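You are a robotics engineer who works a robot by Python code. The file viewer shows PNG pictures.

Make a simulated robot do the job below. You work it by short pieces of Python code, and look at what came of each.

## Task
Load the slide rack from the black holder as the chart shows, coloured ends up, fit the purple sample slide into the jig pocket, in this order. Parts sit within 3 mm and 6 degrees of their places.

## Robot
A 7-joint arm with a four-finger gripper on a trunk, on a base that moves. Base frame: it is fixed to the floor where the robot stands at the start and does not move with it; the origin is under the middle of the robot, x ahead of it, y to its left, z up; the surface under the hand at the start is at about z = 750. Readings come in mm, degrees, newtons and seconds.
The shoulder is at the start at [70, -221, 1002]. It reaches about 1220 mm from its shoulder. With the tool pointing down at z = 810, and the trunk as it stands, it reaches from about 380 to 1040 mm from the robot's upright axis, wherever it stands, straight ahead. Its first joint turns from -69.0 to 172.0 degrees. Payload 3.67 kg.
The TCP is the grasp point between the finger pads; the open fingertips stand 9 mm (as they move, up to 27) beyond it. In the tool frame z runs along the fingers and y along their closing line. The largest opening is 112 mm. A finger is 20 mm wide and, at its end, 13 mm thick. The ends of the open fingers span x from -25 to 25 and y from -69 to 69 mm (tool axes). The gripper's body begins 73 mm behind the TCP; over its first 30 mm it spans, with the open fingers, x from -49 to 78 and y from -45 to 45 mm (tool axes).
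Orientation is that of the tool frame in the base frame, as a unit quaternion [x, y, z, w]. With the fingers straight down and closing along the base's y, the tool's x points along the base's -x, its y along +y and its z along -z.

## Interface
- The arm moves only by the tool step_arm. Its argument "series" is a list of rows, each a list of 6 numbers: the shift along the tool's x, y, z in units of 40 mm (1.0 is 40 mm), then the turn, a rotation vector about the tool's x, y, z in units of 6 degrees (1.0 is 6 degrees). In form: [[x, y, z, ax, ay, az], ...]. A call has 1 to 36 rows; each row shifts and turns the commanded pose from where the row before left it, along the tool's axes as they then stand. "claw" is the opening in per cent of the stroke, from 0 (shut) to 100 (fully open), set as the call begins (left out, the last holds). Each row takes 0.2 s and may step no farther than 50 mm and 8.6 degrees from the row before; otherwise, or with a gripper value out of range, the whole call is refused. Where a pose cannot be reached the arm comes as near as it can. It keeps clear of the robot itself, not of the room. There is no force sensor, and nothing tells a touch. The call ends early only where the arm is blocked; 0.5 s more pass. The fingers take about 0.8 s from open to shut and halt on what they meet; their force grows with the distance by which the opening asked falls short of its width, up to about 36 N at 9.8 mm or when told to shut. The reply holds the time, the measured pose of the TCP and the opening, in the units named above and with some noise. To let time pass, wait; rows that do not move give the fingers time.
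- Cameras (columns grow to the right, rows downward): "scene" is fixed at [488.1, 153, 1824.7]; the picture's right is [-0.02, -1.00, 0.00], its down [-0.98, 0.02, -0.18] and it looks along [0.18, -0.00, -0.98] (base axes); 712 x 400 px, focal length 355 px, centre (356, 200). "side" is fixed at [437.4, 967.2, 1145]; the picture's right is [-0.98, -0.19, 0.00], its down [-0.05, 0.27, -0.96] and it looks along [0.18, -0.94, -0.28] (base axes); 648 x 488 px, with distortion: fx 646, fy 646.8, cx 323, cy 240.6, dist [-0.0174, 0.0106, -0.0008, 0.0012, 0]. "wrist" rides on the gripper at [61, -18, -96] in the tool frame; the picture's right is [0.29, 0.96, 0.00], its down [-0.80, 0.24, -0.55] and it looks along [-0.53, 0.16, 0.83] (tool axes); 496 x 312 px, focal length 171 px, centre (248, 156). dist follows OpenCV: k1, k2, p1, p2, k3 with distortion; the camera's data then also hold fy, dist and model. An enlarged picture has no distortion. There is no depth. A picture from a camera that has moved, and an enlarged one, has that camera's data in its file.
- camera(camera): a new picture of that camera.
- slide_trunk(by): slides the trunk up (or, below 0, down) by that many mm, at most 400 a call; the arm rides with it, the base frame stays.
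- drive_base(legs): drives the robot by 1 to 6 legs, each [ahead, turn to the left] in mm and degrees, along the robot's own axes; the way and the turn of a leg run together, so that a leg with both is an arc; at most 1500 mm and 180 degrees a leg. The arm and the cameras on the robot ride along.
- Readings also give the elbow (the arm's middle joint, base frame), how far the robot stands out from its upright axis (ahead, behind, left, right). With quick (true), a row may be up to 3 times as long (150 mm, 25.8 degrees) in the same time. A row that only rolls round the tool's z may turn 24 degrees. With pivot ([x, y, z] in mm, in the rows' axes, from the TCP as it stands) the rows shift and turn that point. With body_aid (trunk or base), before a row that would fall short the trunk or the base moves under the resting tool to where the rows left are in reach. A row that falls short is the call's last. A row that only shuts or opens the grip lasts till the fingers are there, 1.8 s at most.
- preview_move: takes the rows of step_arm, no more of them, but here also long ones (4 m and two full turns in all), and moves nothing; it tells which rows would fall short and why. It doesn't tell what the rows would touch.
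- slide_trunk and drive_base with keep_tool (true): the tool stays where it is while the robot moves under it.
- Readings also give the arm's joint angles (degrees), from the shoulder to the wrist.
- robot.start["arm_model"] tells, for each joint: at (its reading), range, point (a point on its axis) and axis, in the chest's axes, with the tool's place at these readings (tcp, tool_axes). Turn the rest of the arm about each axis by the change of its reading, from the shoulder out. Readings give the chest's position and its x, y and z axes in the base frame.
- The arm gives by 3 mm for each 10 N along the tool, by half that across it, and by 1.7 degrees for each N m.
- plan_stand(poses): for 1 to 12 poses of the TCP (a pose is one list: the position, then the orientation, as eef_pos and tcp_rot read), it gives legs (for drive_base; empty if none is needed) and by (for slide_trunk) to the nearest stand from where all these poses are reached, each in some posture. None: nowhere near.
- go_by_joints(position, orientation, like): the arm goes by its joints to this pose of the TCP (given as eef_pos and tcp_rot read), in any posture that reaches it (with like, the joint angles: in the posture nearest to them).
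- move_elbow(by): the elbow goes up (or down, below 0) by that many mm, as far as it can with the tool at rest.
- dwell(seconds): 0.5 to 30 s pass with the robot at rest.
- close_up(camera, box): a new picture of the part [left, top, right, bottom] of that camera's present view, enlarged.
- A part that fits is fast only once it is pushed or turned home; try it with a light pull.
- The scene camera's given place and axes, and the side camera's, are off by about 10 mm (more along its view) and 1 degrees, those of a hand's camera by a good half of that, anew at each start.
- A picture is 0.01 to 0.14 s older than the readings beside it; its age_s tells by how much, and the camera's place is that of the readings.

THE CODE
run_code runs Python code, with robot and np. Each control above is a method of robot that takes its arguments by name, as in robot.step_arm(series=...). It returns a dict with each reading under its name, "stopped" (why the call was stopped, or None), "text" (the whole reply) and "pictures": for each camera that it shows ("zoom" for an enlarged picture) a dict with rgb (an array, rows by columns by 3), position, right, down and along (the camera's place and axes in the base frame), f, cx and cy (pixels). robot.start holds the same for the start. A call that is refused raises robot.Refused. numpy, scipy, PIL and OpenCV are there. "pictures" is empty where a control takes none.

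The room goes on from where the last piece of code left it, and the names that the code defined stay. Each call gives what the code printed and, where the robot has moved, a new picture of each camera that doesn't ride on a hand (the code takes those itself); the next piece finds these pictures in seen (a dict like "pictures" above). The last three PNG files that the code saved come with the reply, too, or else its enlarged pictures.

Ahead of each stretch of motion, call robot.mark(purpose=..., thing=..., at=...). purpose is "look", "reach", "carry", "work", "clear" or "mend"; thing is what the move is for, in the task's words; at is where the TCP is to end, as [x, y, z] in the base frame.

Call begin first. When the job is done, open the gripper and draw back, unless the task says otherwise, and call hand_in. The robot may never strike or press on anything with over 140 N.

Request:
begin()

```text
The code runs in /workdir/runs/start0.
clock: 0.0
eef_pos: [585.7, -246.2, 1103.0]
tcp_rot: [-0.001, 1.0, -0.001, 0.001]
finger_gap: 111.9
joint angles: [169.6, 32.0, 23.6, 113.7, -35.2, -72.7, 33.2]
elbow: [183.7, -484.4, 1436.2]
trunk travel left (down, up): [-450.0, 390.0]
robot x, y, heading: [0.1, -3.3, 0.0]
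stands out: [648.0, 280.0, 300.0, 579.0]
chest position: [-0.5, 0.2, 1001.8]
chest axes: [[1.0, 0.0, -0.0001], [0.0, 1.0, 0.0004], [0.0001, -0.0004, 1.0]]
at 0 s; pictures: scene, side
```

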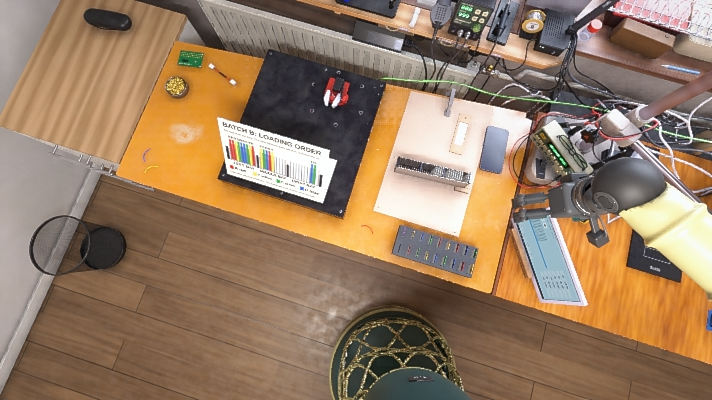

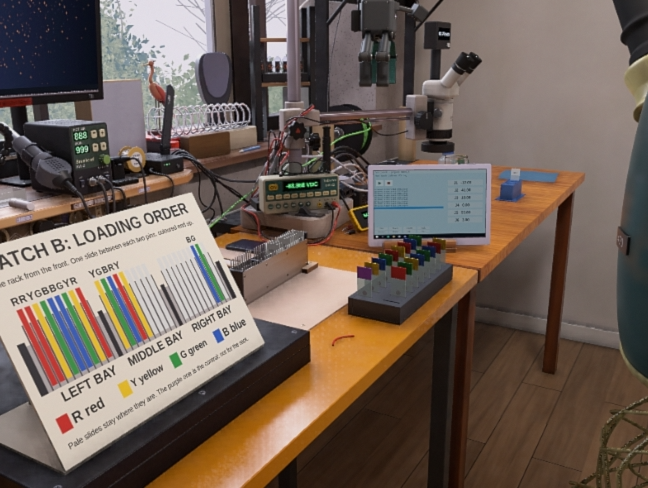

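```python
from PIL import Image
import json
print({k:v for k,v in robot.start.items() if k not in('pictures',)})
def sv(p,n,s=1):
    im=Image.fromarray(p['rgb'])
    if s!=1: im=im.resize((int(im.width*s),int(im.height*s)),Image.LANCZOS)
    im.save(n)
def cu(cam,box,n):
    r=robot.close_up(camera=cam,box=box); p=r['pictures']['zoom']; sv(p,n); print(n,p['rgb'].shape,{k:v for k,v in p.items() if k!='rgb'}); return p
z1=cu('scene',[210,110,345,210],'a.png')
z2=cu('scene',[380,130,490,210],'b.png')
z3=cu('scene',[380,210,490,290],'c.png')
```

```text
{'stopped': None, 'text': 'clock: 0.0\neef_pos: [585.7, -246.2, 1103.0]\ntcp_rot: [-0.001, 1.0, -0.001, 0.001]\nfinger_gap: 111.9\njoint angles: [169.6, 32.0, 23.6, 113.7, -35.2, -72.7, 33.2]\nelbow: [183.7, -484.4, 1436.2]\ntrunk travel left (down, up): [-450.0, 390.0]\nrobot x, y, heading: [0.1, -3.3, 0.0]\nstands out: [648.0, 280.0, 300.0, 579.0]\nchest position: [-0.5, 0.2, 1001.8]\nchest axes: [[1.0, 0.0, -0.0001], [0.0, 1.0, 0.0004], [0.0001, -0.0004, 1.0]]', 'clock': 0.0, 'eef_pos': [585.7, -246.2, 1103.0], 'tcp_rot': [-0.001, 1.0, -0.001, 0.001], 'finger_gap': 111.9, 'joint angles': [169.6, 32.0, 23.6, 113.7, -35.2, -72.7, 33.2], 'elbow': [183.7, -484.4, 1436.2], 'trunk travel left (down, up)': [-450.0, 390.0], 'robot x, y, heading': [0.1, -3.3, 0.0], 'stands out': [648.0, 280.0, 300.0, 579.0], 'chest position': [-0.5, 0.2, 1001.8], 'chest axes': [[1.0, 0.0, -0.0001], [0.0, 1.0, 0.0004], [0.0001, -0.0004, 1.0]], 'arm_model': {'at': [169.6, 31.99, 23.58, 113.72, -35.22, -72.67, 33.19], 'range': [[-66.0, 170.0], [-23.0, 147.0], [-147.0, 147.0], [2.0, 144.0], [-164.0, 164.0], [-115.0, 115.0], [-172.0, 172.0]], 'point': [[69.9, -135.7, 0.2], [69.9, -221.1, 0.2], [93.8, -303.6, 130.4], [183.8, -483.9, 435.7], [325.5, -416.2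, 418.7], [586.2, -245.3, 322.0], [586.3, -245.4, 267.0]], 'axis': [[0.0, -1.0, 0.0004], [0.9836, -0.0001, -0.1805], [0.1531, -0.5294, 0.8345], [-0.3059, 0.7776, 0.5494], [0.7987, 0.5236, -0.2964], [0.5487, -0.836, 0.0016], [0.0021, -0.0006, -1.0]], 'slides': [False, False, False, False, False, False, False], 'tcp': [586.6, -245.5, 100.5], 'tool_axes': [[-1.0, -0.0015, -0.0021], [-0.0015, 1.0, -0.0006], [0.0021, -0.0006, -1.0]]}}
a.png (400, 712, 3) {'position': array([ 488.1,  153. , 1824.7]), 'right': array([-0.0197, -0.9998,  0.    ]), 'down': array([-0.983 ,  0.0193, -0.1825]), 'along': array([ 0.1824, -0.0036, -0.9832]), 'f': 1419.9, 'cx': 670.0, 'cy': 360.0, 'age_s': 0.032}
b.png (400, 712, 3) {'position': array([ 488.1,  153. , 1824.7]), 'right': array([-0.0197, -0.9998,  0.    ]), 'down': array([-0.983 ,  0.0193, -0.1825]), 'along': array([ 0.1824, -0.0036, -0.9832]), 'f': 1774.8, 'cx': -39.0, 'cy': 350.0, 'age_s': 0.032}
c.png (400, 712, 3) {'position': array([ 488.1,  153. , 1824.7]), 'right': array([-0.0197, -0.9998,  0.    ]), 'down': array([-0.983 ,  0.0193, -0.1825]), 'along': array([ 0.1824, -0.0036, -0.9832]), 'f': 1774.8, 'cx': -39.0, 'cy': -50.0, 'age_s': 0.032}
at 0 s; pictures: a.png, b.png, c.png
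```

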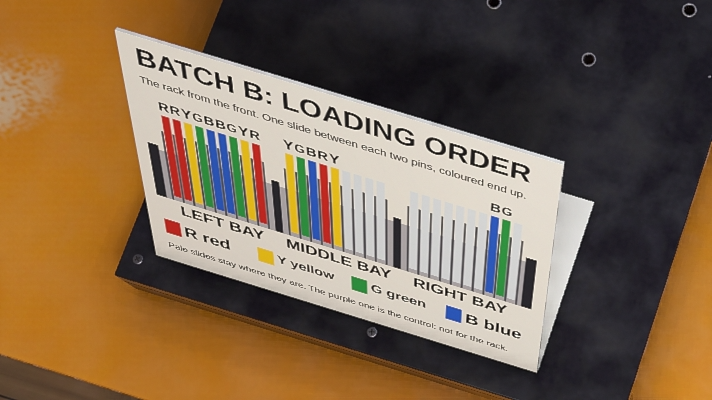

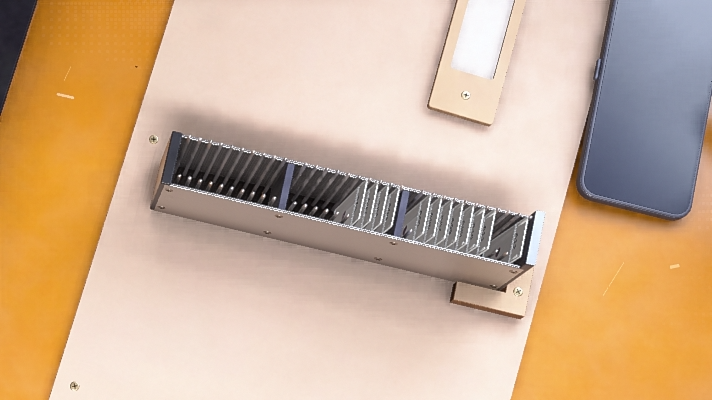

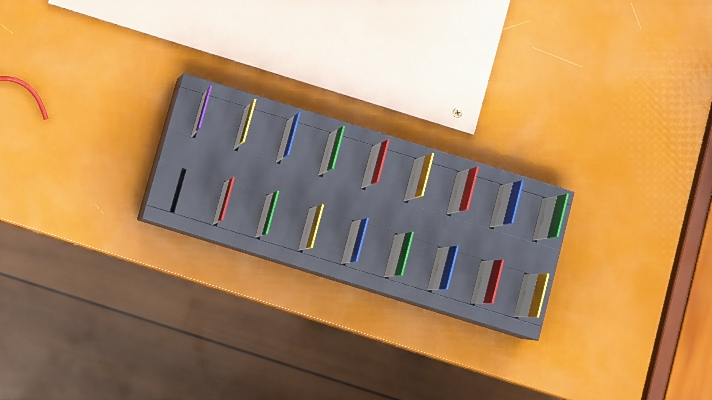

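```python
z4=cu('scene',[225,130,325,196],'a.png')
z5=cu('scene',[425,85,510,165],'b.png')
z6=cu('side',[200,210,350,322],'c.png')
```

```text
a.png (400, 712, 3) {'position': array([ 488.1,  153. , 1824.7]), 'right': array([-0.0197, -0.9998,  0.    ]), 'down': array([-0.983 ,  0.0193, -0.1825]), 'along': array([ 0.1824, -0.0036, -0.9832]), 'f': 2151.3, 'cx': 846.9, 'cy': 424.2, 'age_s': 0.032}
b.png (400, 712, 3) {'position': array([ 488.1,  153. , 1824.7]), 'right': array([-0.0197, -0.9998,  0.    ]), 'down': array([-0.983 ,  0.0193, -0.1825]), 'along': array([ 0.1824, -0.0036, -0.9832]), 'f': 1774.8, 'cx': -201.5, 'cy': 575.0, 'age_s': 0.032}
c.png (488, 648, 3) {'position': array([ 437.4,  967.2, 1145. ]), 'right': array([-0.9825, -0.1865,  0.    ]), 'down': array([-0.0513,  0.2702, -0.9614]), 'along': array([ 0.1793, -0.9446, -0.275 ]), 'f': 2786.9, 'cx': 531.5, 'cy': 133.9, 'age_s': 0.031}
at 0 s; pictures: a.png, b.png, c.png
```

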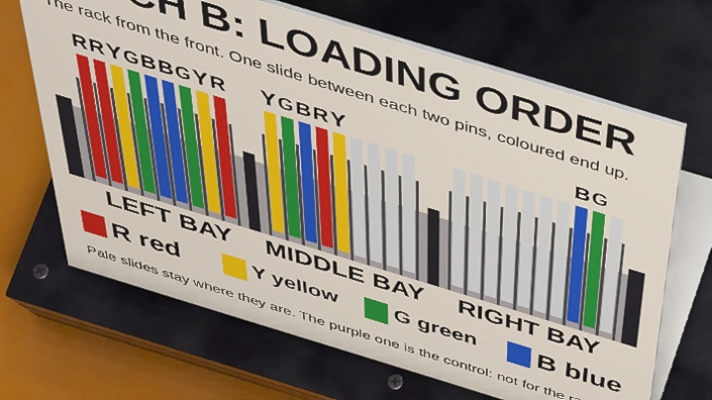

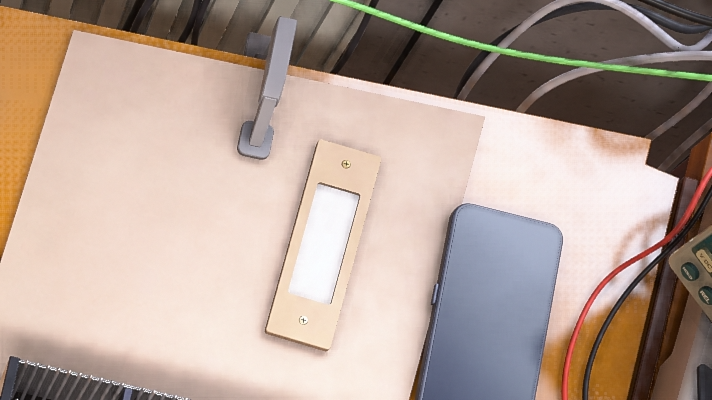

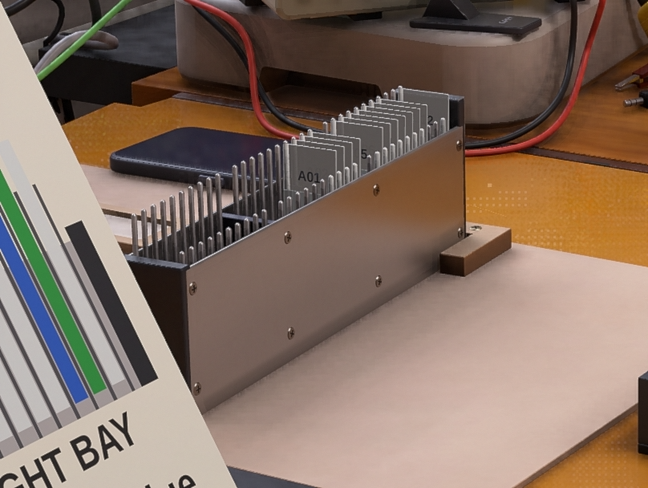

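```python
z7=cu('side',[340,225,460,330],'a.png')
z8=cu('side',[0,190,270,430],'b.png')
w=robot.camera(camera='wrist')['pictures']['wrist']; sv(w,'c.png',2); print({k:v for k,v in w.items() if k!='rgb'})
```

```text
a.png (488, 648, 3) {'position': array([ 437.4,  967.2, 1145. ]), 'right': array([-0.9825, -0.1865,  0.    ]), 'down': array([-0.0513,  0.2702, -0.9614]), 'along': array([ 0.1793, -0.9446, -0.275 ]), 'f': 3001.7, 'cx': -33.9, 'cy': 72.2, 'age_s': 0.031}
b.png (488, 648, 3) {'position': array([ 437.4,  967.2, 1145. ]), 'right': array([-0.9825, -0.1865,  0.    ]), 'down': array([-0.0513,  0.2702, -0.9614]), 'along': array([ 0.1793, -0.9446, -0.275 ]), 'f': 1305.7, 'cx': 675.6, 'cy': 102.2, 'age_s': 0.031}
{'position': array([ 527.1, -265.4, 1196.8]), 'right': array([-2.890e-01,  9.573e-01,  5.000e-04]), 'down': array([0.7967, 0.2403, 0.5547]), 'along': array([ 0.5308,  0.1608, -0.8321]), 'f': 170.9, 'cx': 248.0, 'cy': 156.0, 'age_s': 0.035}
at 0 s; pictures: a.png, b.png, c.png
```

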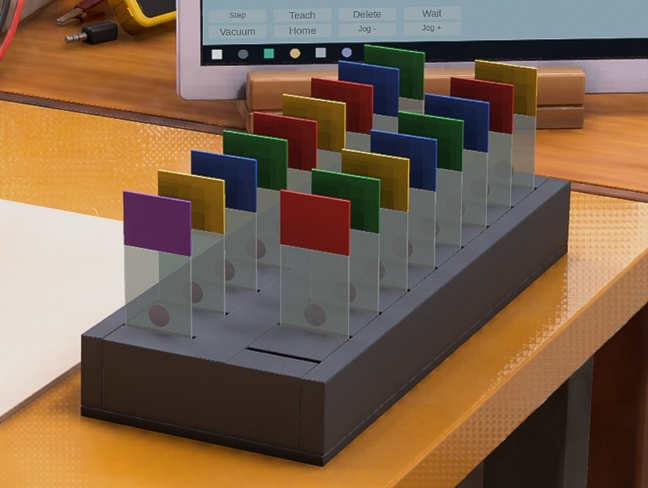

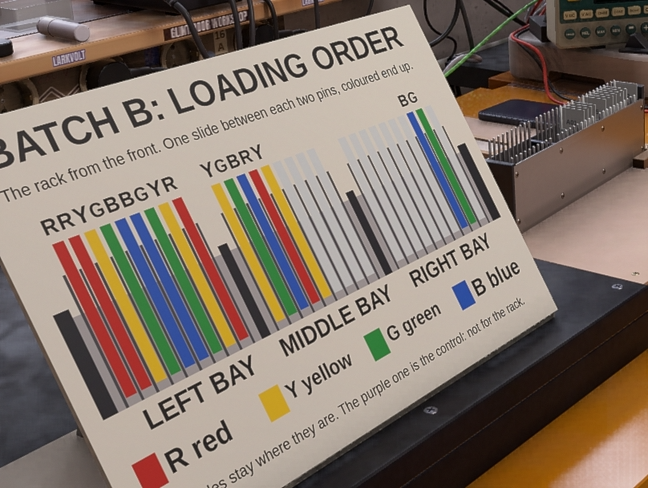

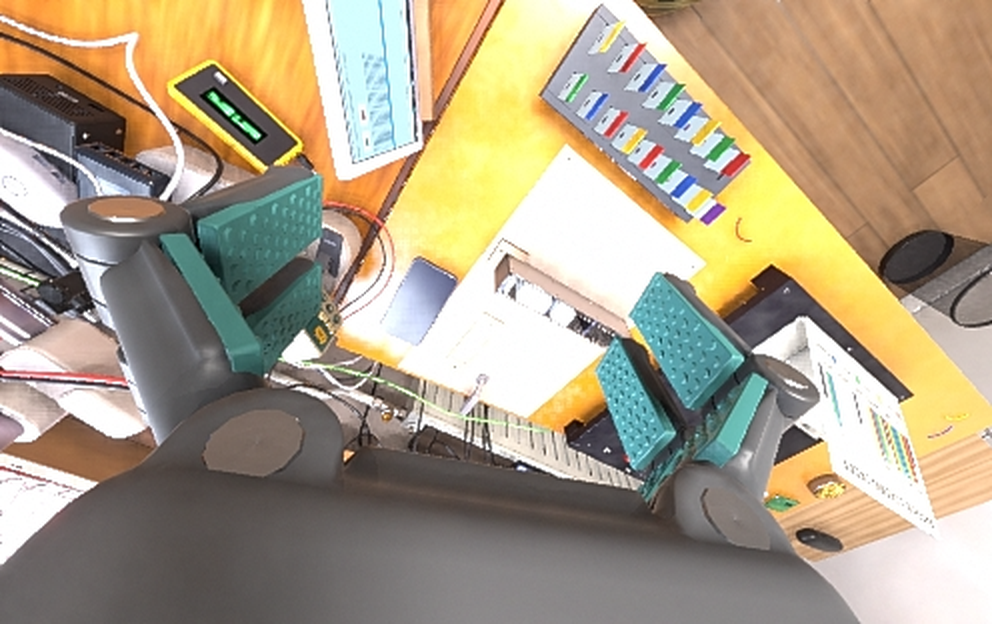

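```python
def cu(cam,box,n=None,s=1,pr=False):
    r=robot.close_up(camera=cam,box=box); p=r['pictures']['zoom']
    if n: sv(p,n,s)
    if pr: print(n,p['rgb'].shape,{k:v for k,v in p.items() if k!='rgb'})
    return p
S_rack=cu('scene',[375,139,493,205],'a.png',2,True)
D_rack1=cu('side',[220,222,328,303],'b.png',2,True)
D_hold=cu('side',[345,235,453,316],'c.png',2,True)
```

```text
a.png (400, 712, 3) {'position': array([ 488.1,  153. , 1824.7]), 'right': array([-0.0197, -0.9998,  0.    ]), 'down': array([-0.983 ,  0.0193, -0.1825]), 'along': array([ 0.1824, -0.0036, -0.9832]), 'f': 2141.9, 'cx': -114.6, 'cy': 368.9, 'age_s': 0.032}
b.png (488, 648, 3) {'position': array([ 437.4,  967.2, 1145. ]), 'right': array([-0.9825, -0.1865,  0.    ]), 'down': array([-0.0513,  0.2702, -0.9614]), 'along': array([ 0.1793, -0.9446, -0.275 ]), 'f': 3873.1, 'cx': 618.1, 'cy': 112.2, 'age_s': 0.031}
c.png (488, 648, 3) {'position': array([ 437.4,  967.2, 1145. ]), 'right': array([-0.9825, -0.1865,  0.    ]), 'down': array([-0.0513,  0.2702, -0.9614]), 'along': array([ 0.1793, -0.9446, -0.275 ]), 'f': 3876.1, 'cx': -132.2, 'cy': 34.4, 'age_s': 0.031}
at 0 s; pictures: a.png, b.png, c.png
```

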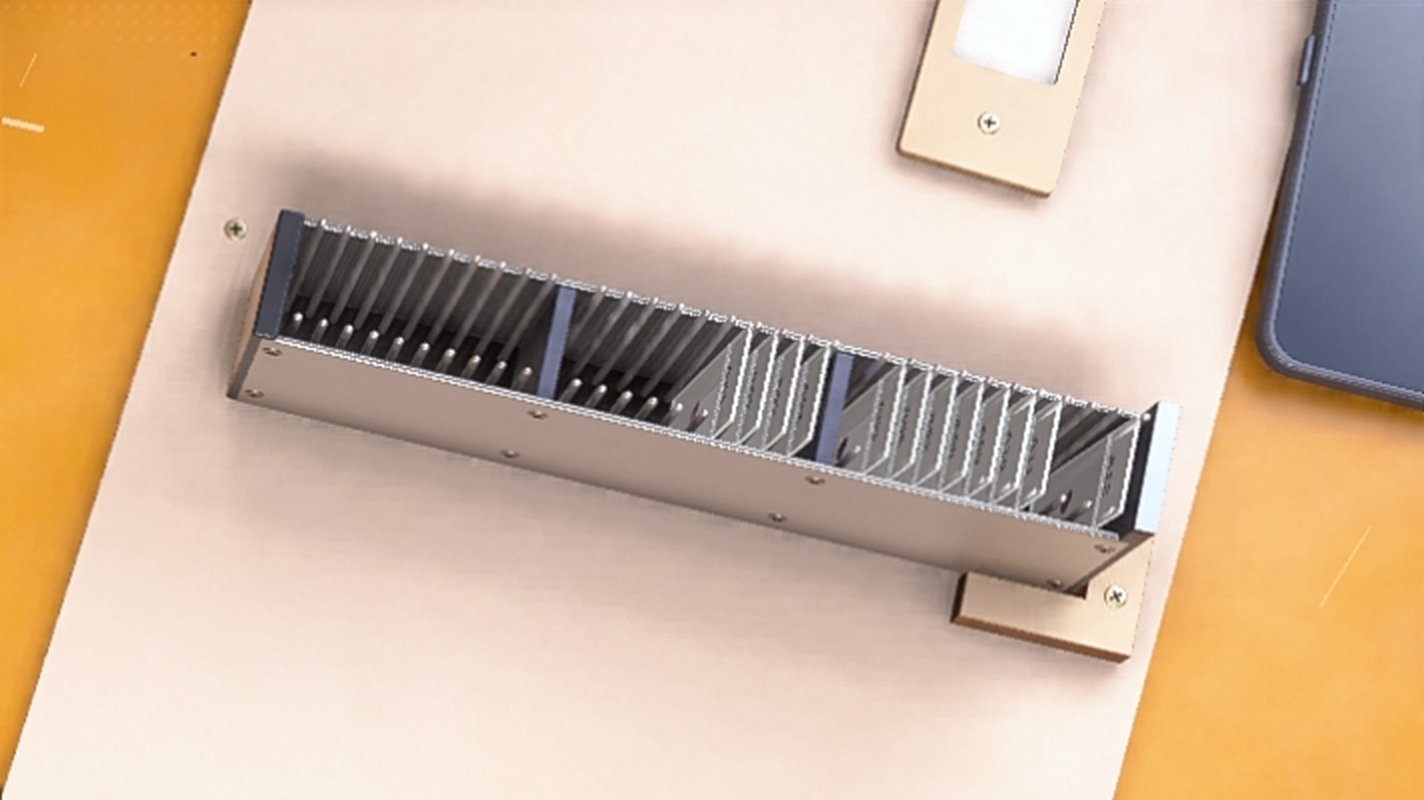

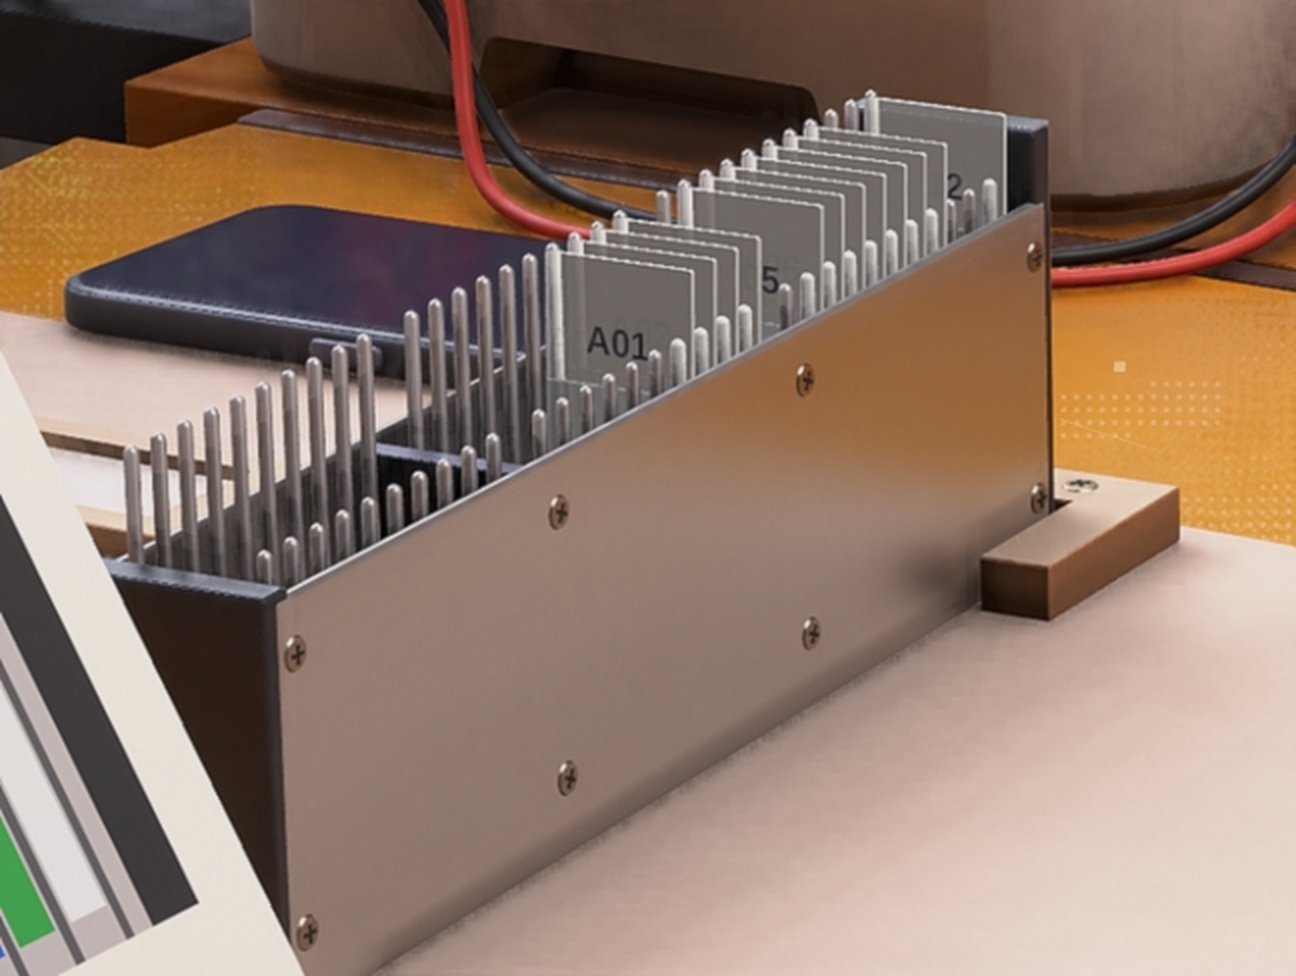

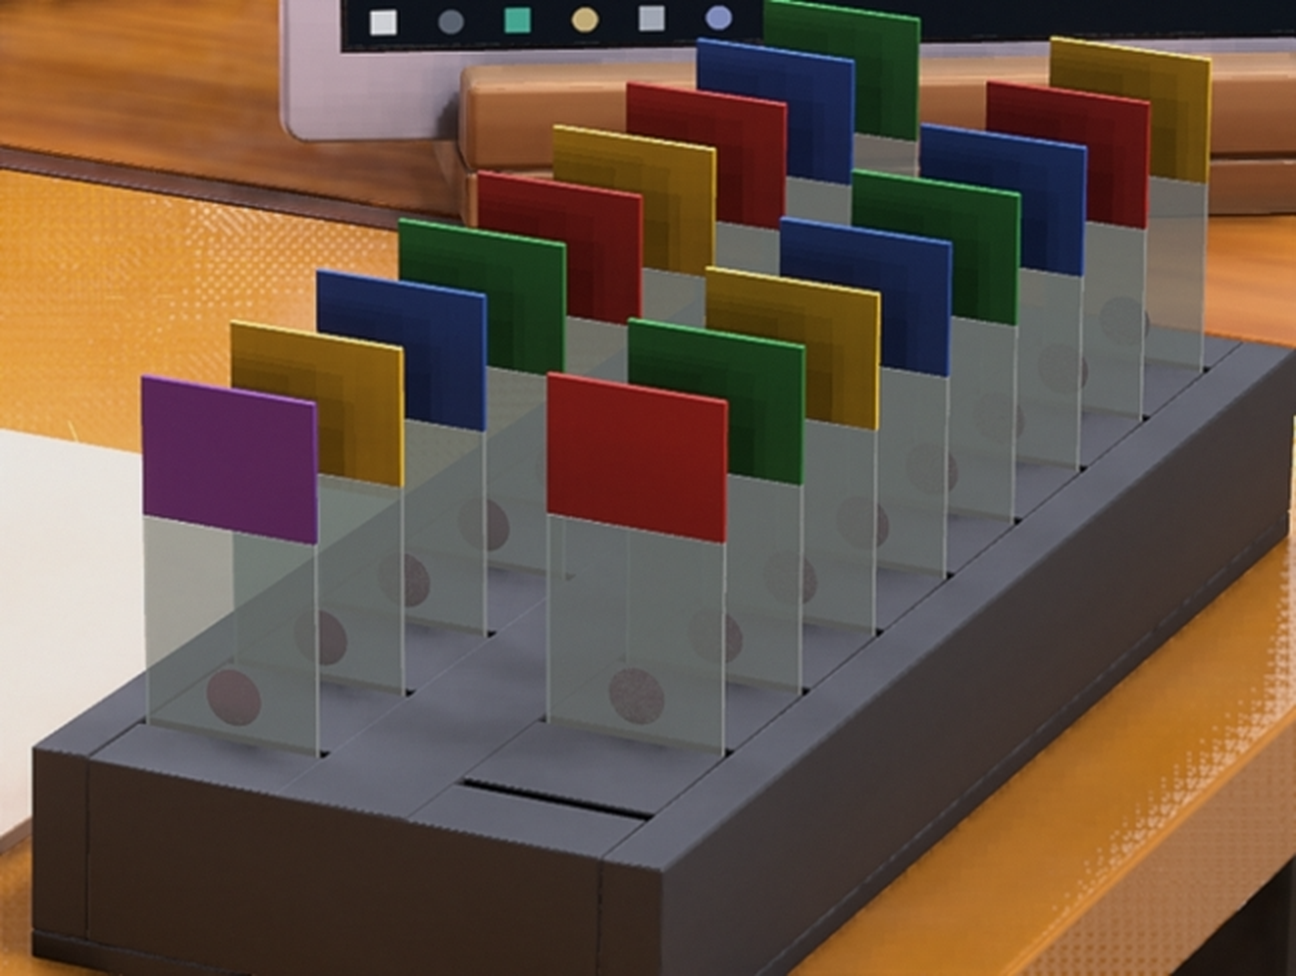

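```python
W0_hold=cu('wrist',[255,0,440,116],'a.png',3,True)
W0_rack=cu('wrist',[225,110,340,182],'b.png',3,True)
S_hold=cu('scene',[376,218,494,284],'c.png',2,True)
```

```text
a.png (312, 496, 3) {'position': array([ 527.1, -265.4, 1196.8]), 'right': array([-2.890e-01,  9.573e-01,  5.000e-04]), 'down': array([0.7967, 0.2403, 0.5547]), 'along': array([ 0.5308,  0.1608, -0.8321]), 'f': 458.2, 'cx': -18.8, 'cy': 418.2, 'age_s': 0.035}
b.png (312, 496, 3) {'position': array([ 527.1, -265.4, 1196.8]), 'right': array([-2.890e-01,  9.573e-01,  5.000e-04]), 'down': array([0.7967, 0.2403, 0.5547]), 'along': array([ 0.5308,  0.1608, -0.8321]), 'f': 737.1, 'cx': 99.2, 'cy': 199.1, 'age_s': 0.035}
c.png (400, 712, 3) {'position': array([ 488.1,  153. , 1824.7]), 'right': array([-0.0197, -0.9998,  0.    ]), 'down': array([-0.983 ,  0.0193, -0.1825]), 'along': array([ 0.1824, -0.0036, -0.9832]), 'f': 2141.9, 'cx': -120.7, 'cy': -107.7, 'age_s': 0.032}
at 0 s; pictures: a.png, b.png, c.png
```

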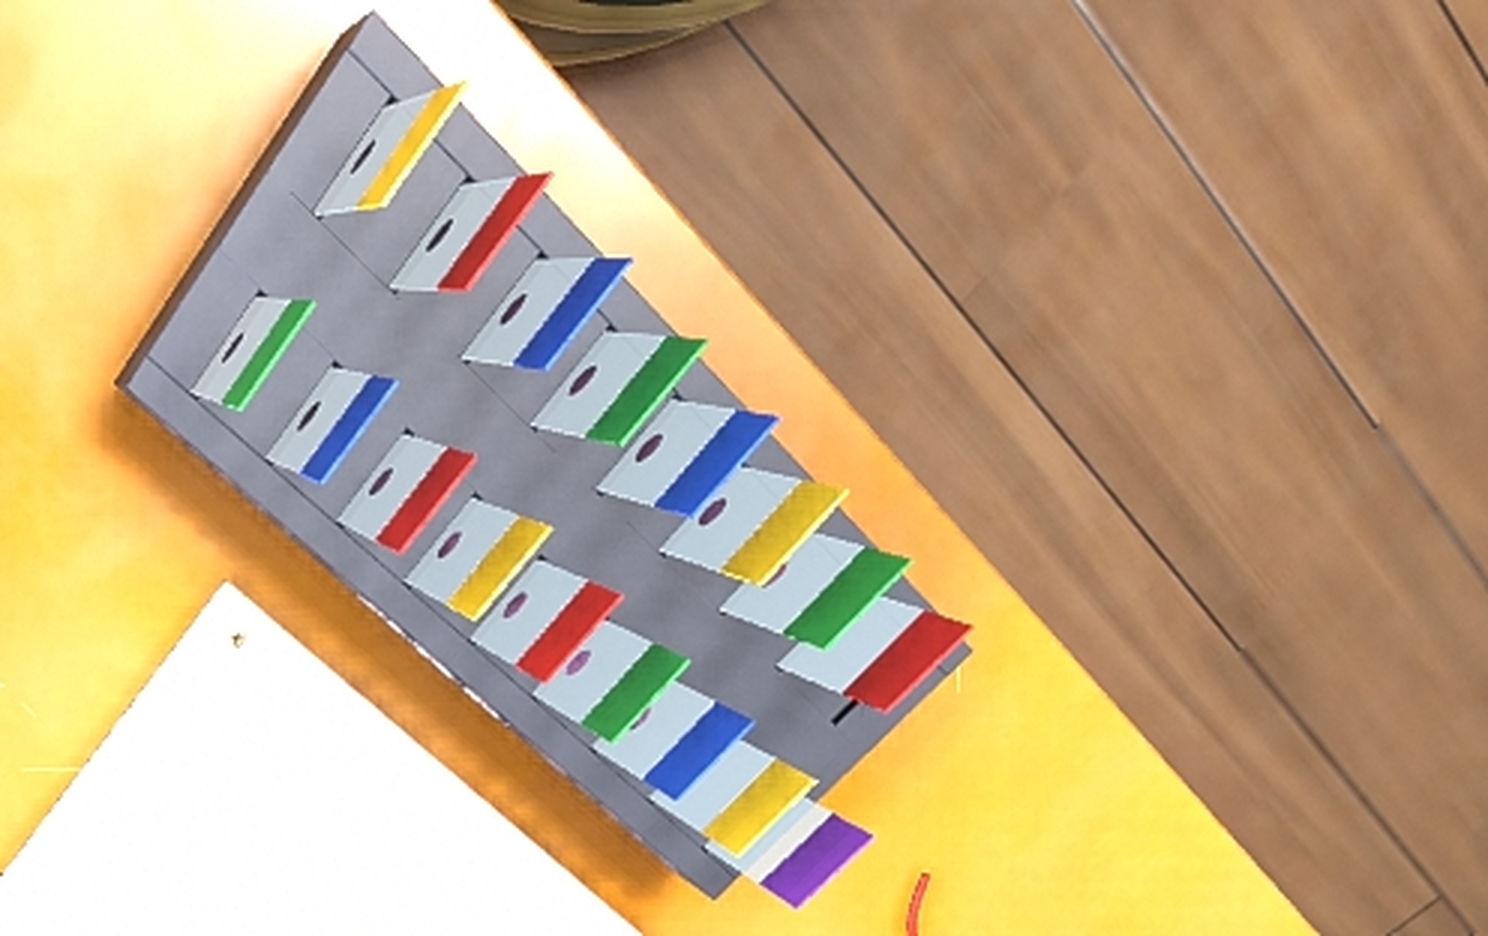

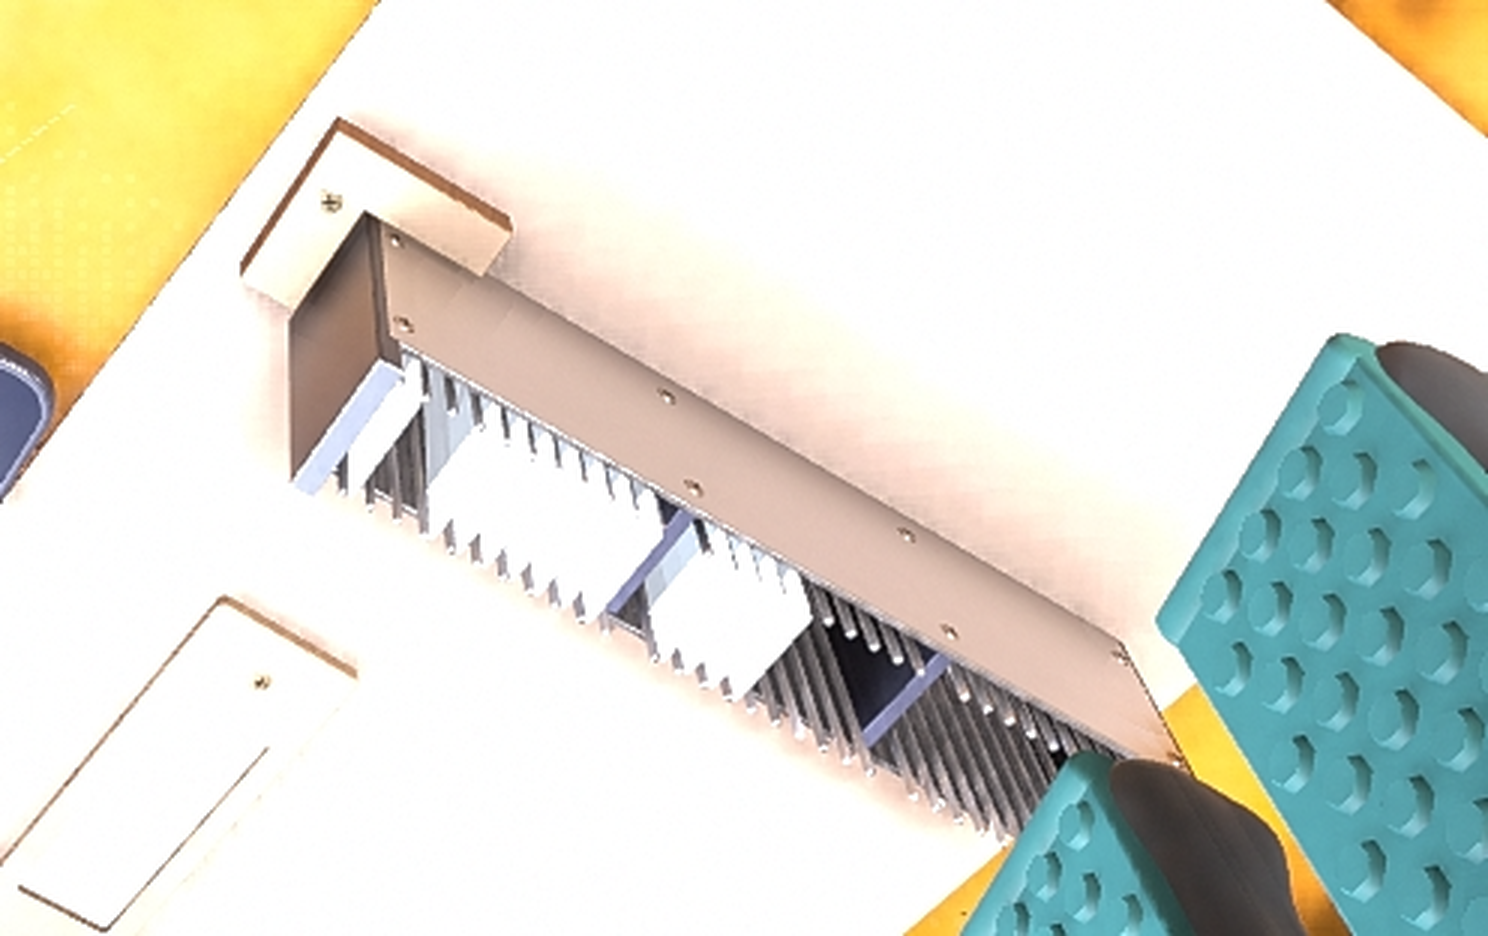

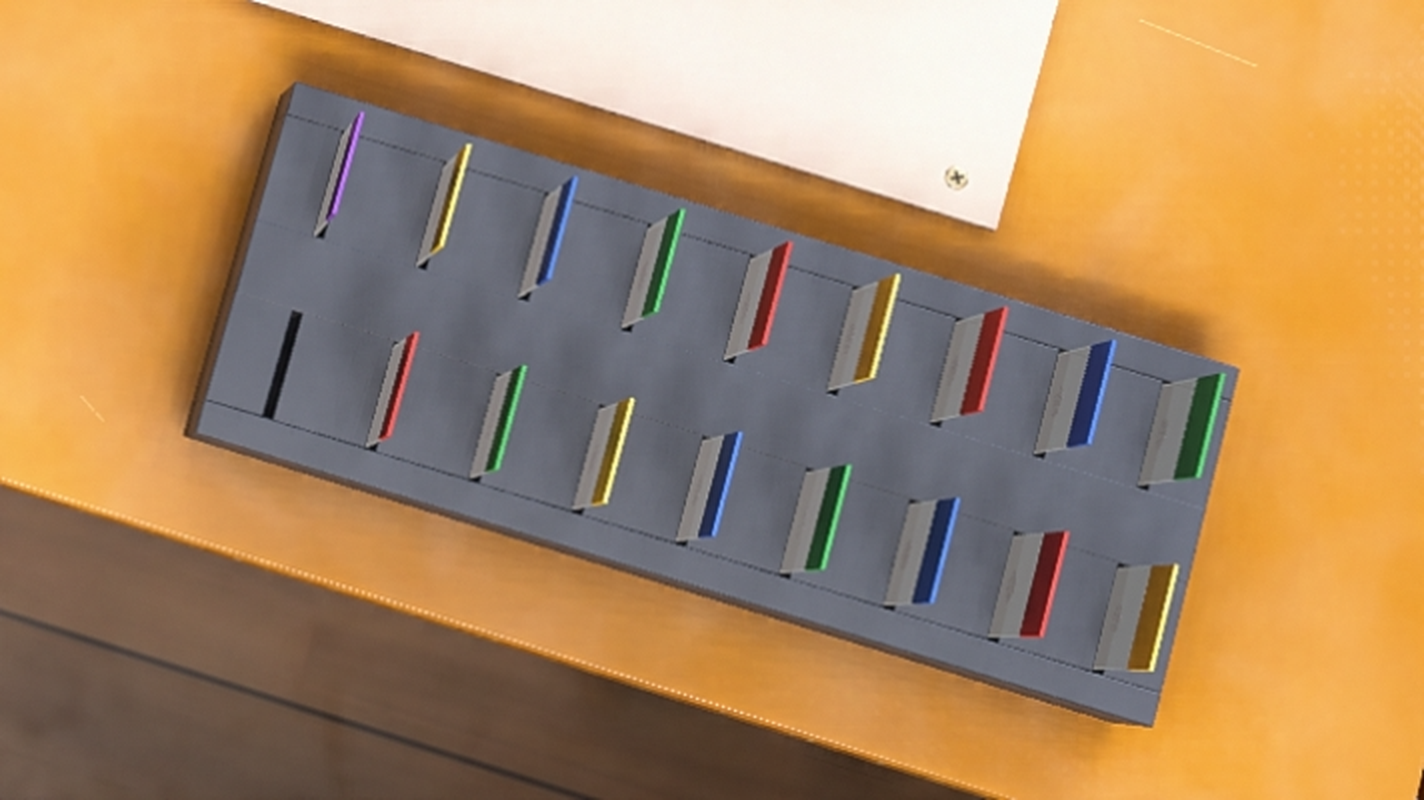

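```python
from scipy.spatial.transform import Rotation as Ro
from scipy.optimize import least_squares
import cv2
np.set_printoptions(precision=2,suppress=True,linewidth=160)
for i in range(5):
    r=robot.camera(camera='wrist'); p=r['pictures']['wrist']
    print(r.get('eef_pos'),r.get('tcp_rot'),p['position'],list(p['right']),list(p['along']))
print(r['text'])
OBS=[]  # (pic, camname, point name, u, v) in pic's own pixel coords (pixel edge convention)
def add(p,cam,s,d):
    for k,(u,v) in d.items(): OBS.append((p,cam,k,u/s,v/s))
add(S_hold,'scene',2,{'b0F':(362,113),'b0N':(335,216),'b1F':(469,145),'b1N':(442,249),'b2F':(575,178),'b2N':(549,282),'b3F':(682,210),'b3N':(655,315),'b4F':(790,243),'b4N':(764,347),'b5F':(898,275),'b5N':(872,380),'b6F':(1005,308),'b6N':(979,413),'b7F':(1113,341),'b7N':(1089,446),'b8F':(1222,374),'b8N':(1198,479),'f1F':(416,333),'f1N':(389,438),'f2F':(524,366),'f2N':(498,471),'f3F':(632,399),'f3N':(606,504),'f4F':(740,432),'f4N':(714,537),'f5F':(849,465),'f5N':(824,570),'f6F':(958,498),'f6N':(933,603),'f7F':(1066,532),'f7N':(1042,637),'f8F':(1176,566),'f8N':(1152,671),'bscrewFR':(956,177)})
add(D_hold,'side',2,{'b0F':(143,376),'b0N':(316,402),'b1F':(231,322),'b1N':(402,347),'b2F':(317,271),'b2N':(486,294),'b3F':(399,220),'b3N':(565,242),'b4F':(478,172),'b4N':(641,195),'b5F':(554,126),'b5N':(715,148),'b6F':(627,83),'b6N':(786,102),'b7F':(697,40),'b7N':(853,60),'b8N':(919,18),'f1F':(548,373),'f1N':(727,401),'f2F':(629,320),'f2N':(804,346),'f3F':(706,268),'f3N':(879,293),'f4F':(781,218),'f4N':(950,241),'f5F':(852,171),'f5N':(1019,193),'f6F':(921,125),'f6N':(1086,147),'f7F':(987,82),'f7N':(1149,101),'f8F':(1051,38),'f8N':(1210,58)})
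add(W0_hold,'wrist',3,{'f8N':(465,84),'f8F':(385,207),'f7N':(552,174),'f7F':(467,290),'f6N':(632,260),'f6F':(543,369),'f5N':(706,341),'f5F':(620,445),'f4N':(778,417),'f4F':(690,515),'f3N':(848,490),'f3F':(761,584),'f2N':(910,560),'f2F':(825,648),'f1N':(972,627),'f1F':(886,711),'b8N':(315,301),'b8F':(240,409),'b7N':(398,380),'b7F':(320,482),'b6N':(475,454),'b6F':(400,553),'b5N':(552,526),'b5F':(474,619),'b4N':(622,594),'b4F':(545,682),'b3N':(690,660),'b3F':(613,741),'b2N':(754,721),'b2F':(676,799),'b1N':(817,781),'b1F':(739,854),'b0N':(872,835),'b0F':(797,906),'bscrewFR':(238,639)})
add(S_rack,'scene',2,{'st0':(271,351),'st1':(537,414),'st2':(815,480),'st3':(1103,548),'sb0':(254,394),'sb1':(510,455),'sb2':(777,517),'sb3':(1054,584),'Lscrew':(1115,597),'Jn':(989,122),
 'pf0':(297,317),'pf9':(527,371),'pf10':(577,383),'pb0':(322,224),'pb9':(554,279),'pb10':(605,291)})
add(D_rack1,'side',2,{'st0':(295,653),'st1':(559,512),'st2':(805,380),'st3':(1035,256),'sb0':(307,932),'sb1':(567,778),'sb2':(811,634),'sb3':(1039,498),'Lscrew':(1080,485),
 'pf0':(263,556),'pf9':(492,439),'pf10':(538,415),'pb0':(131,451),'pb9':(363,340),'pb10':(411,317)})
add(W0_rack,'wrist',3,{'st1':(950,632),'st2':(694,488),'st3':(404,324),'sb0':(1121,657),'sb1':(907,535),'sb2':(668,396),'sb3':(396,240),'Lscrew':(331,202),'Jn':(262,682)})
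def Rof(p):
    M=np.array([p['right'],p['down'],p['along']],float).T
    U,_,Vt=np.linalg.svd(M); return U@Vt
COR={c:np.zeros(6) for c in('scene','side','wrist')}
def campose(p,cam,cor=None):
    c=COR[cam] if cor is None else cor
    R=Rof(p); return np.array(p['position'],float)+R@c[:3], R@Ro.from_rotvec(np.radians(c[3:])).as_matrix()
def proj(p,cam,X,cor=None):
    C,R=campose(p,cam,cor); q=(np.asarray(X,float)-C)@R
    return np.stack([p['cx']+p['f']*q[...,0]/q[...,2],p['cy']+p['f']*q[...,1]/q[...,2]],-1)
def ray(p,cam,u,v,cor=None):
    C,R=campose(p,cam,cor); d=R@np.array([(u-p['cx'])/p['f'],(v-p['cy'])/p['f'],1]); return C,d/np.linalg.norm(d)
def tri(rays):
    A=np.zeros((3,3));b=np.zeros(3)
    for C,d in rays:
        M=np.eye(3)-np.outer(d,d);A+=M;b+=M@C
    return np.linalg.solve(A,b)
def onz(p,cam,u,v,z):
    C,d=ray(p,cam,u,v); return C+d*(z-C[2])/d[2]
names=sorted({o[2] for o in OBS})
P0={n:tri([ray(o[0],o[1],o[3],o[4]) for o in OBS if o[2]==n]) for n in names}
cams=['scene','side','wrist']; pri={'scene':[7,7,12,.7,.7,.7],'side':[7,7,12,.7,.7,.7],'wrist':[3,3,5,.4,.4,.4]}
def res(x):
    cor={c:x[6*i:6*i+6] for i,c in enumerate(cams)}; P=dict(zip(names,x[18:].reshape(-1,3)))
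    r=[]
    for p,c,n,u,v in OBS: r+=list((proj(p,c,P[n],cor[c])-[u,v])/0.6)
    for c in cams: r+=list(cor[c]/pri[c])
    zs=np.array([P[n][2] for n in names if n[0] in 'bf' and n[1].isdigit()]); r+=list((zs-zs.mean())/0.15)
    for pre in('st','sb'):
        zs=np.array([P[pre+str(i)][2] for i in range(4)]); r+=list((zs-zs.mean())/0.15)
    return np.array(r)
s=least_squares(res,np.r_[np.zeros(18),np.array([P0[n] for n in names]).ravel()])
for i,c in enumerate(cams): COR[c]=s.x[6*i:6*i+6]; print(c,COR[c])
P=dict(zip(names,s.x[18:].reshape(-1,3)))
print('rms',np.sqrt(np.mean(s.fun**2)))
for n in names: print(n,P[n],P0[n])
```

```text
None None [ 527.1 -265.4 1196.8] [np.float64(-0.289), np.float64(0.9573), np.float64(0.0005)] [np.float64(0.5308), np.float64(0.1608), np.float64(-0.8321)]
None None [ 527.1 -265.4 1196.8] [np.float64(-0.289), np.float64(0.9573), np.float64(0.0005)] [np.float64(0.5308), np.float64(0.1608), np.float64(-0.8321)]
None None [ 527.1 -265.4 1196.8] [np.float64(-0.289), np.float64(0.9573), np.float64(0.0005)] [np.float64(0.5308), np.float64(0.1608), np.float64(-0.8321)]
None None [ 527.1 -265.4 1196.8] [np.float64(-0.289), np.float64(0.9573), np.float64(0.0005)] [np.float64(0.5308), np.float64(0.1608), np.float64(-0.8321)]
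None None [ 527.1 -265.4 1196.8] [np.float64(-0.289), np.float64(0.9573), np.float64(0.0005)] [np.float64(0.5308), np.float64(0.1608), np.float64(-0.8321)]
taken
scene [-2.22  2.31 -6.88 -0.2   0.36  0.21]
side [-1.21  2.64  9.64 -0.04 -1.02  0.26]
wrist [-0.07  0.3  -0.4   0.04  0.04  0.22]
rms 0.4556217133201706
Jn [ 838.17 -180.4   751.29] [ 849.9  -177.64  735.1 ]
Lscrew [ 709.13 -202.17  754.64] [ 702.28 -199.85  760.71]
b0F [585.7    4.48 821.12] [581.06   4.54 823.89]
b0N [561.93  11.85 821.22] [557.53  12.04 823.8 ]
b1F [577.6  -20.33 821.13] [572.86 -19.99 824.13]
b1N [553.7  -12.67 821.28] [549.22 -12.06 824.34]
b2F [569.31 -45.06 821.09] [564.58 -44.64 823.98]
b2N [545.36 -37.56 821.26] [540.81 -36.86 824.22]
b3F [561.1  -69.85 821.18] [556.25 -69.13 824.33]
b3N [537.17 -62.13 821.36] [532.54 -61.21 824.45]
b4F [552.87 -94.79 821.18] [548.04 -93.79 824.5 ]
b4N [528.99 -87.1  821.24] [524.25 -86.05 824.28]
b5F [ 544.68 -119.7   821.18] [ 539.83 -118.45  824.62]
b5N [ 520.68 -111.85  821.27] [ 515.89 -110.53  824.47]
b6F [ 536.43 -144.31  821.13] [ 531.56 -142.88  824.59]
b6N [ 512.42 -136.66  821.29] [ 507.6  -135.29  824.42]
b7F [ 528.21 -169.29  821.13] [ 523.26 -167.76  824.54]
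b7N [ 504.28 -161.51  821.24] [ 499.39 -159.78  824.55]
b8F [ 519.9  -194.07  821.18] [ 524.41 -192.42  809.18]
b8N [ 496.   -186.36  821.25] [ 491.1  -184.37  824.69]
bscrewFR [ 573.61 -156.64  746.26] [ 579.24 -154.27  731.62]
f1F [533.77  -5.66 821.18] [529.37  -5.21 823.65]
f1N [509.86   1.88 821.18] [505.63   2.52 823.45]
f2F [525.48 -30.47 821.12] [520.96 -29.86 823.62]
f2N [501.71 -23.1  821.15] [497.33 -22.33 823.4 ]
f3F [517.3  -55.26 821.15] [512.73 -54.39 823.81]
f3N [493.41 -47.72 821.2 ] [488.95 -46.71 823.65]
f4F [509.04 -80.29 821.12] [504.45 -79.38 823.59]
f4N [485.29 -72.62 821.24] [480.76 -71.49 823.64]
f5F [ 500.87 -105.04  821.1 ] [ 496.25 -103.82  823.78]
f5N [477.08 -97.58 821.19] [472.54 -96.24 823.64]
f6F [ 492.63 -130.05  821.08] [ 487.97 -128.72  823.69]
f6N [ 468.78 -122.24  821.17] [ 464.22 -120.69  823.72]
f7F [ 484.32 -154.46  821.08] [ 479.6  -152.83  823.85]
f7N [ 460.58 -147.05  821.23] [ 455.93 -145.31  823.84]
f8F [ 476.04 -179.3   821.18] [ 471.28 -177.29  824.27]
f8N [ 452.39 -172.05  821.17] [ 447.69 -170.23  823.66]
pb0 [792.99   7.01 821.41] [784.1   11.03 828.67]
pb10 [774.77 -61.4  821.13] [765.25 -56.1  828.94]
pb9 [778.03 -49.09 821.19] [768.62 -44.03 828.9 ]
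pf0 [772.9   12.54 809.37] [764.28  16.53 816.56]
pf10 [754.6  -55.71 809.24] [745.42 -50.44 817.  ]
pf9 [757.79 -43.57 809.27] [748.75 -38.53 816.94]
sb0 [767.34  17.36 757.26] [761.59  17.1  761.08]
sb1 [749.75 -47.98 757.23] [743.7  -47.69 761.63]
sb2 [ 731.39 -115.84  757.22] [ 725.03 -114.76  762.28]
sb3 [ 712.27 -186.2   757.28] [ 705.58 -184.18  763.14]
st0 [767.3   17.67 797.57] [758.84  21.72 804.82]
st1 [749.67 -47.83 797.52] [743.7  -47.63 801.92]
st2 [ 731.37 -115.89  797.5 ] [ 725.   -114.93  802.56]
st3 [ 712.33 -186.25  797.55] [ 705.58 -184.25  803.43]
at 0 s; pictures: none, as the robot has not moved
```

```python
from scipy.spatial.transform import Slerp
def Rdown(yaw):  # tool down, closing line along base y turned by yaw
    return Ro.from_euler('z',yaw,degrees=True).as_matrix()@np.diag([-1.,1,-1])
ST={'p':np.array(robot.start['eef_pos'],float),'R':Ro.from_quat(robot.start['tcp_rot']).as_matrix(),'r':robot.start}
CMD={'p':ST['p'].copy(),'R':ST['R'].copy()}
LOG=[]
def rows_from(poses):
    p,R=CMD['p'].copy(),CMD['R'].copy(); rows=[]
    for q,Q in poses:
        d=R.T@(np.asarray(q,float)-p)/40; w=np.degrees(Ro.from_matrix(R.T@Q).as_rotvec())/6
        rows.append([float(v) for v in np.r_[d,w]]); p,R=np.asarray(q,float),Q
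    return rows
def line(p1,R1,n,p0=None,R0=None,ease=True):
    p0=CMD['p'] if p0 is None else np.asarray(p0,float); R0=CMD['R'] if R0 is None else R0
    t=np.arange(1,n+1)/n
    if ease: t=0.35*t+0.65*(1-np.cos(np.pi*t))/2
    t=np.clip(t,0,1)
    sl=Slerp([0,1],Ro.from_matrix([R0,R1]))
    return [(p0+(np.asarray(p1,float)-p0)*a,sl(a).as_matrix()) for a in t]
def rv(Ra,Rb): return np.degrees(Ro.from_matrix(Ra@Rb.T).as_rotvec())
def run(poses,claw=None,pr=True,**kw):
    rows=rows_from(poses)
    if claw is not None: kw['claw']=claw
    r=robot.step_arm(series=rows,**kw)
    CMD['p'],CMD['R']=np.array(poses[-1][0],float),poses[-1][1].copy()
    ST['p']=np.array(r['eef_pos'],float); ST['R']=Ro.from_quat(r['tcp_rot']).as_matrix(); ST['r']=r
    LOG.append((CMD['p'].copy(),CMD['R'].copy(),{k:v for k,v in r.items() if k!='pictures'}))
    if pr: print('t',r['clock'],'pos',ST['p'],'err',ST['p']-CMD['p'],'rot err',rv(ST['R'],CMD['R']),'gap',r['finger_gap'],'stopped',r['stopped'])
    if r['stopped']: raise RuntimeError(r['text'])
    return r
HY=-18.4; RY=-15.14
c=(P['f1F']+P['f1N'])/2
tgt=np.array([c[0],c[1],905.])
ps=line(tgt,Rdown(HY),11)
print(robot.preview_move(series=rows_from(ps))['text'])
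robot.mark(purpose='reach',thing='red slide',at=[float(c[0]),float(c[1]),840.])
r=run(ps,claw=12)
print(r['text']); print(r['pictures'].keys())
W1=robot.camera(camera='wrist')['pictures']['wrist']; sv(W1,'c.png',2.5); print({k:v for k,v in W1.items() if k!='rgb'})
print(ST['R'].T@(W1['position']-ST['p']), (ST['R'].T@Rof(W1)).T.round(4).tolist())
```

```text
every row is in reach
t 2.7 pos [520.9  -1.3 904.1] err [-0.92  0.59 -0.9 ] rot err [-0.08  0.24 -0.13] gap 13.0 stopped None
clock: 2.7
eef_pos: [520.9, -1.3, 904.1]
tcp_rot: [0.161, 0.987, -0.001, -0.002]
finger_gap: 13.0
joint angles: [151.2, 13.4, 40.8, 126.2, -40.2, -46.5, 82.4]
elbow: [338.4, -318.0, 1433.5]
joints allow a turn about the tool's z of: [130.0, -280.0]
trunk travel left (down, up): [-450.0, 390.0]
robot x, y, heading: [0.1, -3.3, 0.0]
stands out: [586.0, 280.0, 300.0, 408.0]
chest position: [-0.6, 0.6, 1001.5]
chest axes: [[1.0, -0.0001, 0.0], [0.0001, 1.0, 0.0], [0.0, 0.0, 1.0]]
dict_keys([])
{'position': array([459.4,   1.1, 999.7]), 'right': array([ 0.03,  1.  , -0.  ]), 'down': array([ 0.83, -0.02,  0.55]), 'along': array([ 0.55, -0.02, -0.83]), 'f': 170.9, 'cx': 248.0, 'cy': 156.0, 'age_s': 0.028}
[ 59.42 -17.52 -95.34] [[0.2873, 0.9578, 0.0022], [-0.7971, 0.2404, -0.5539], [-0.5311, 0.1574, 0.8326]]
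at 3 s; pictures: scene, side, c.png
```

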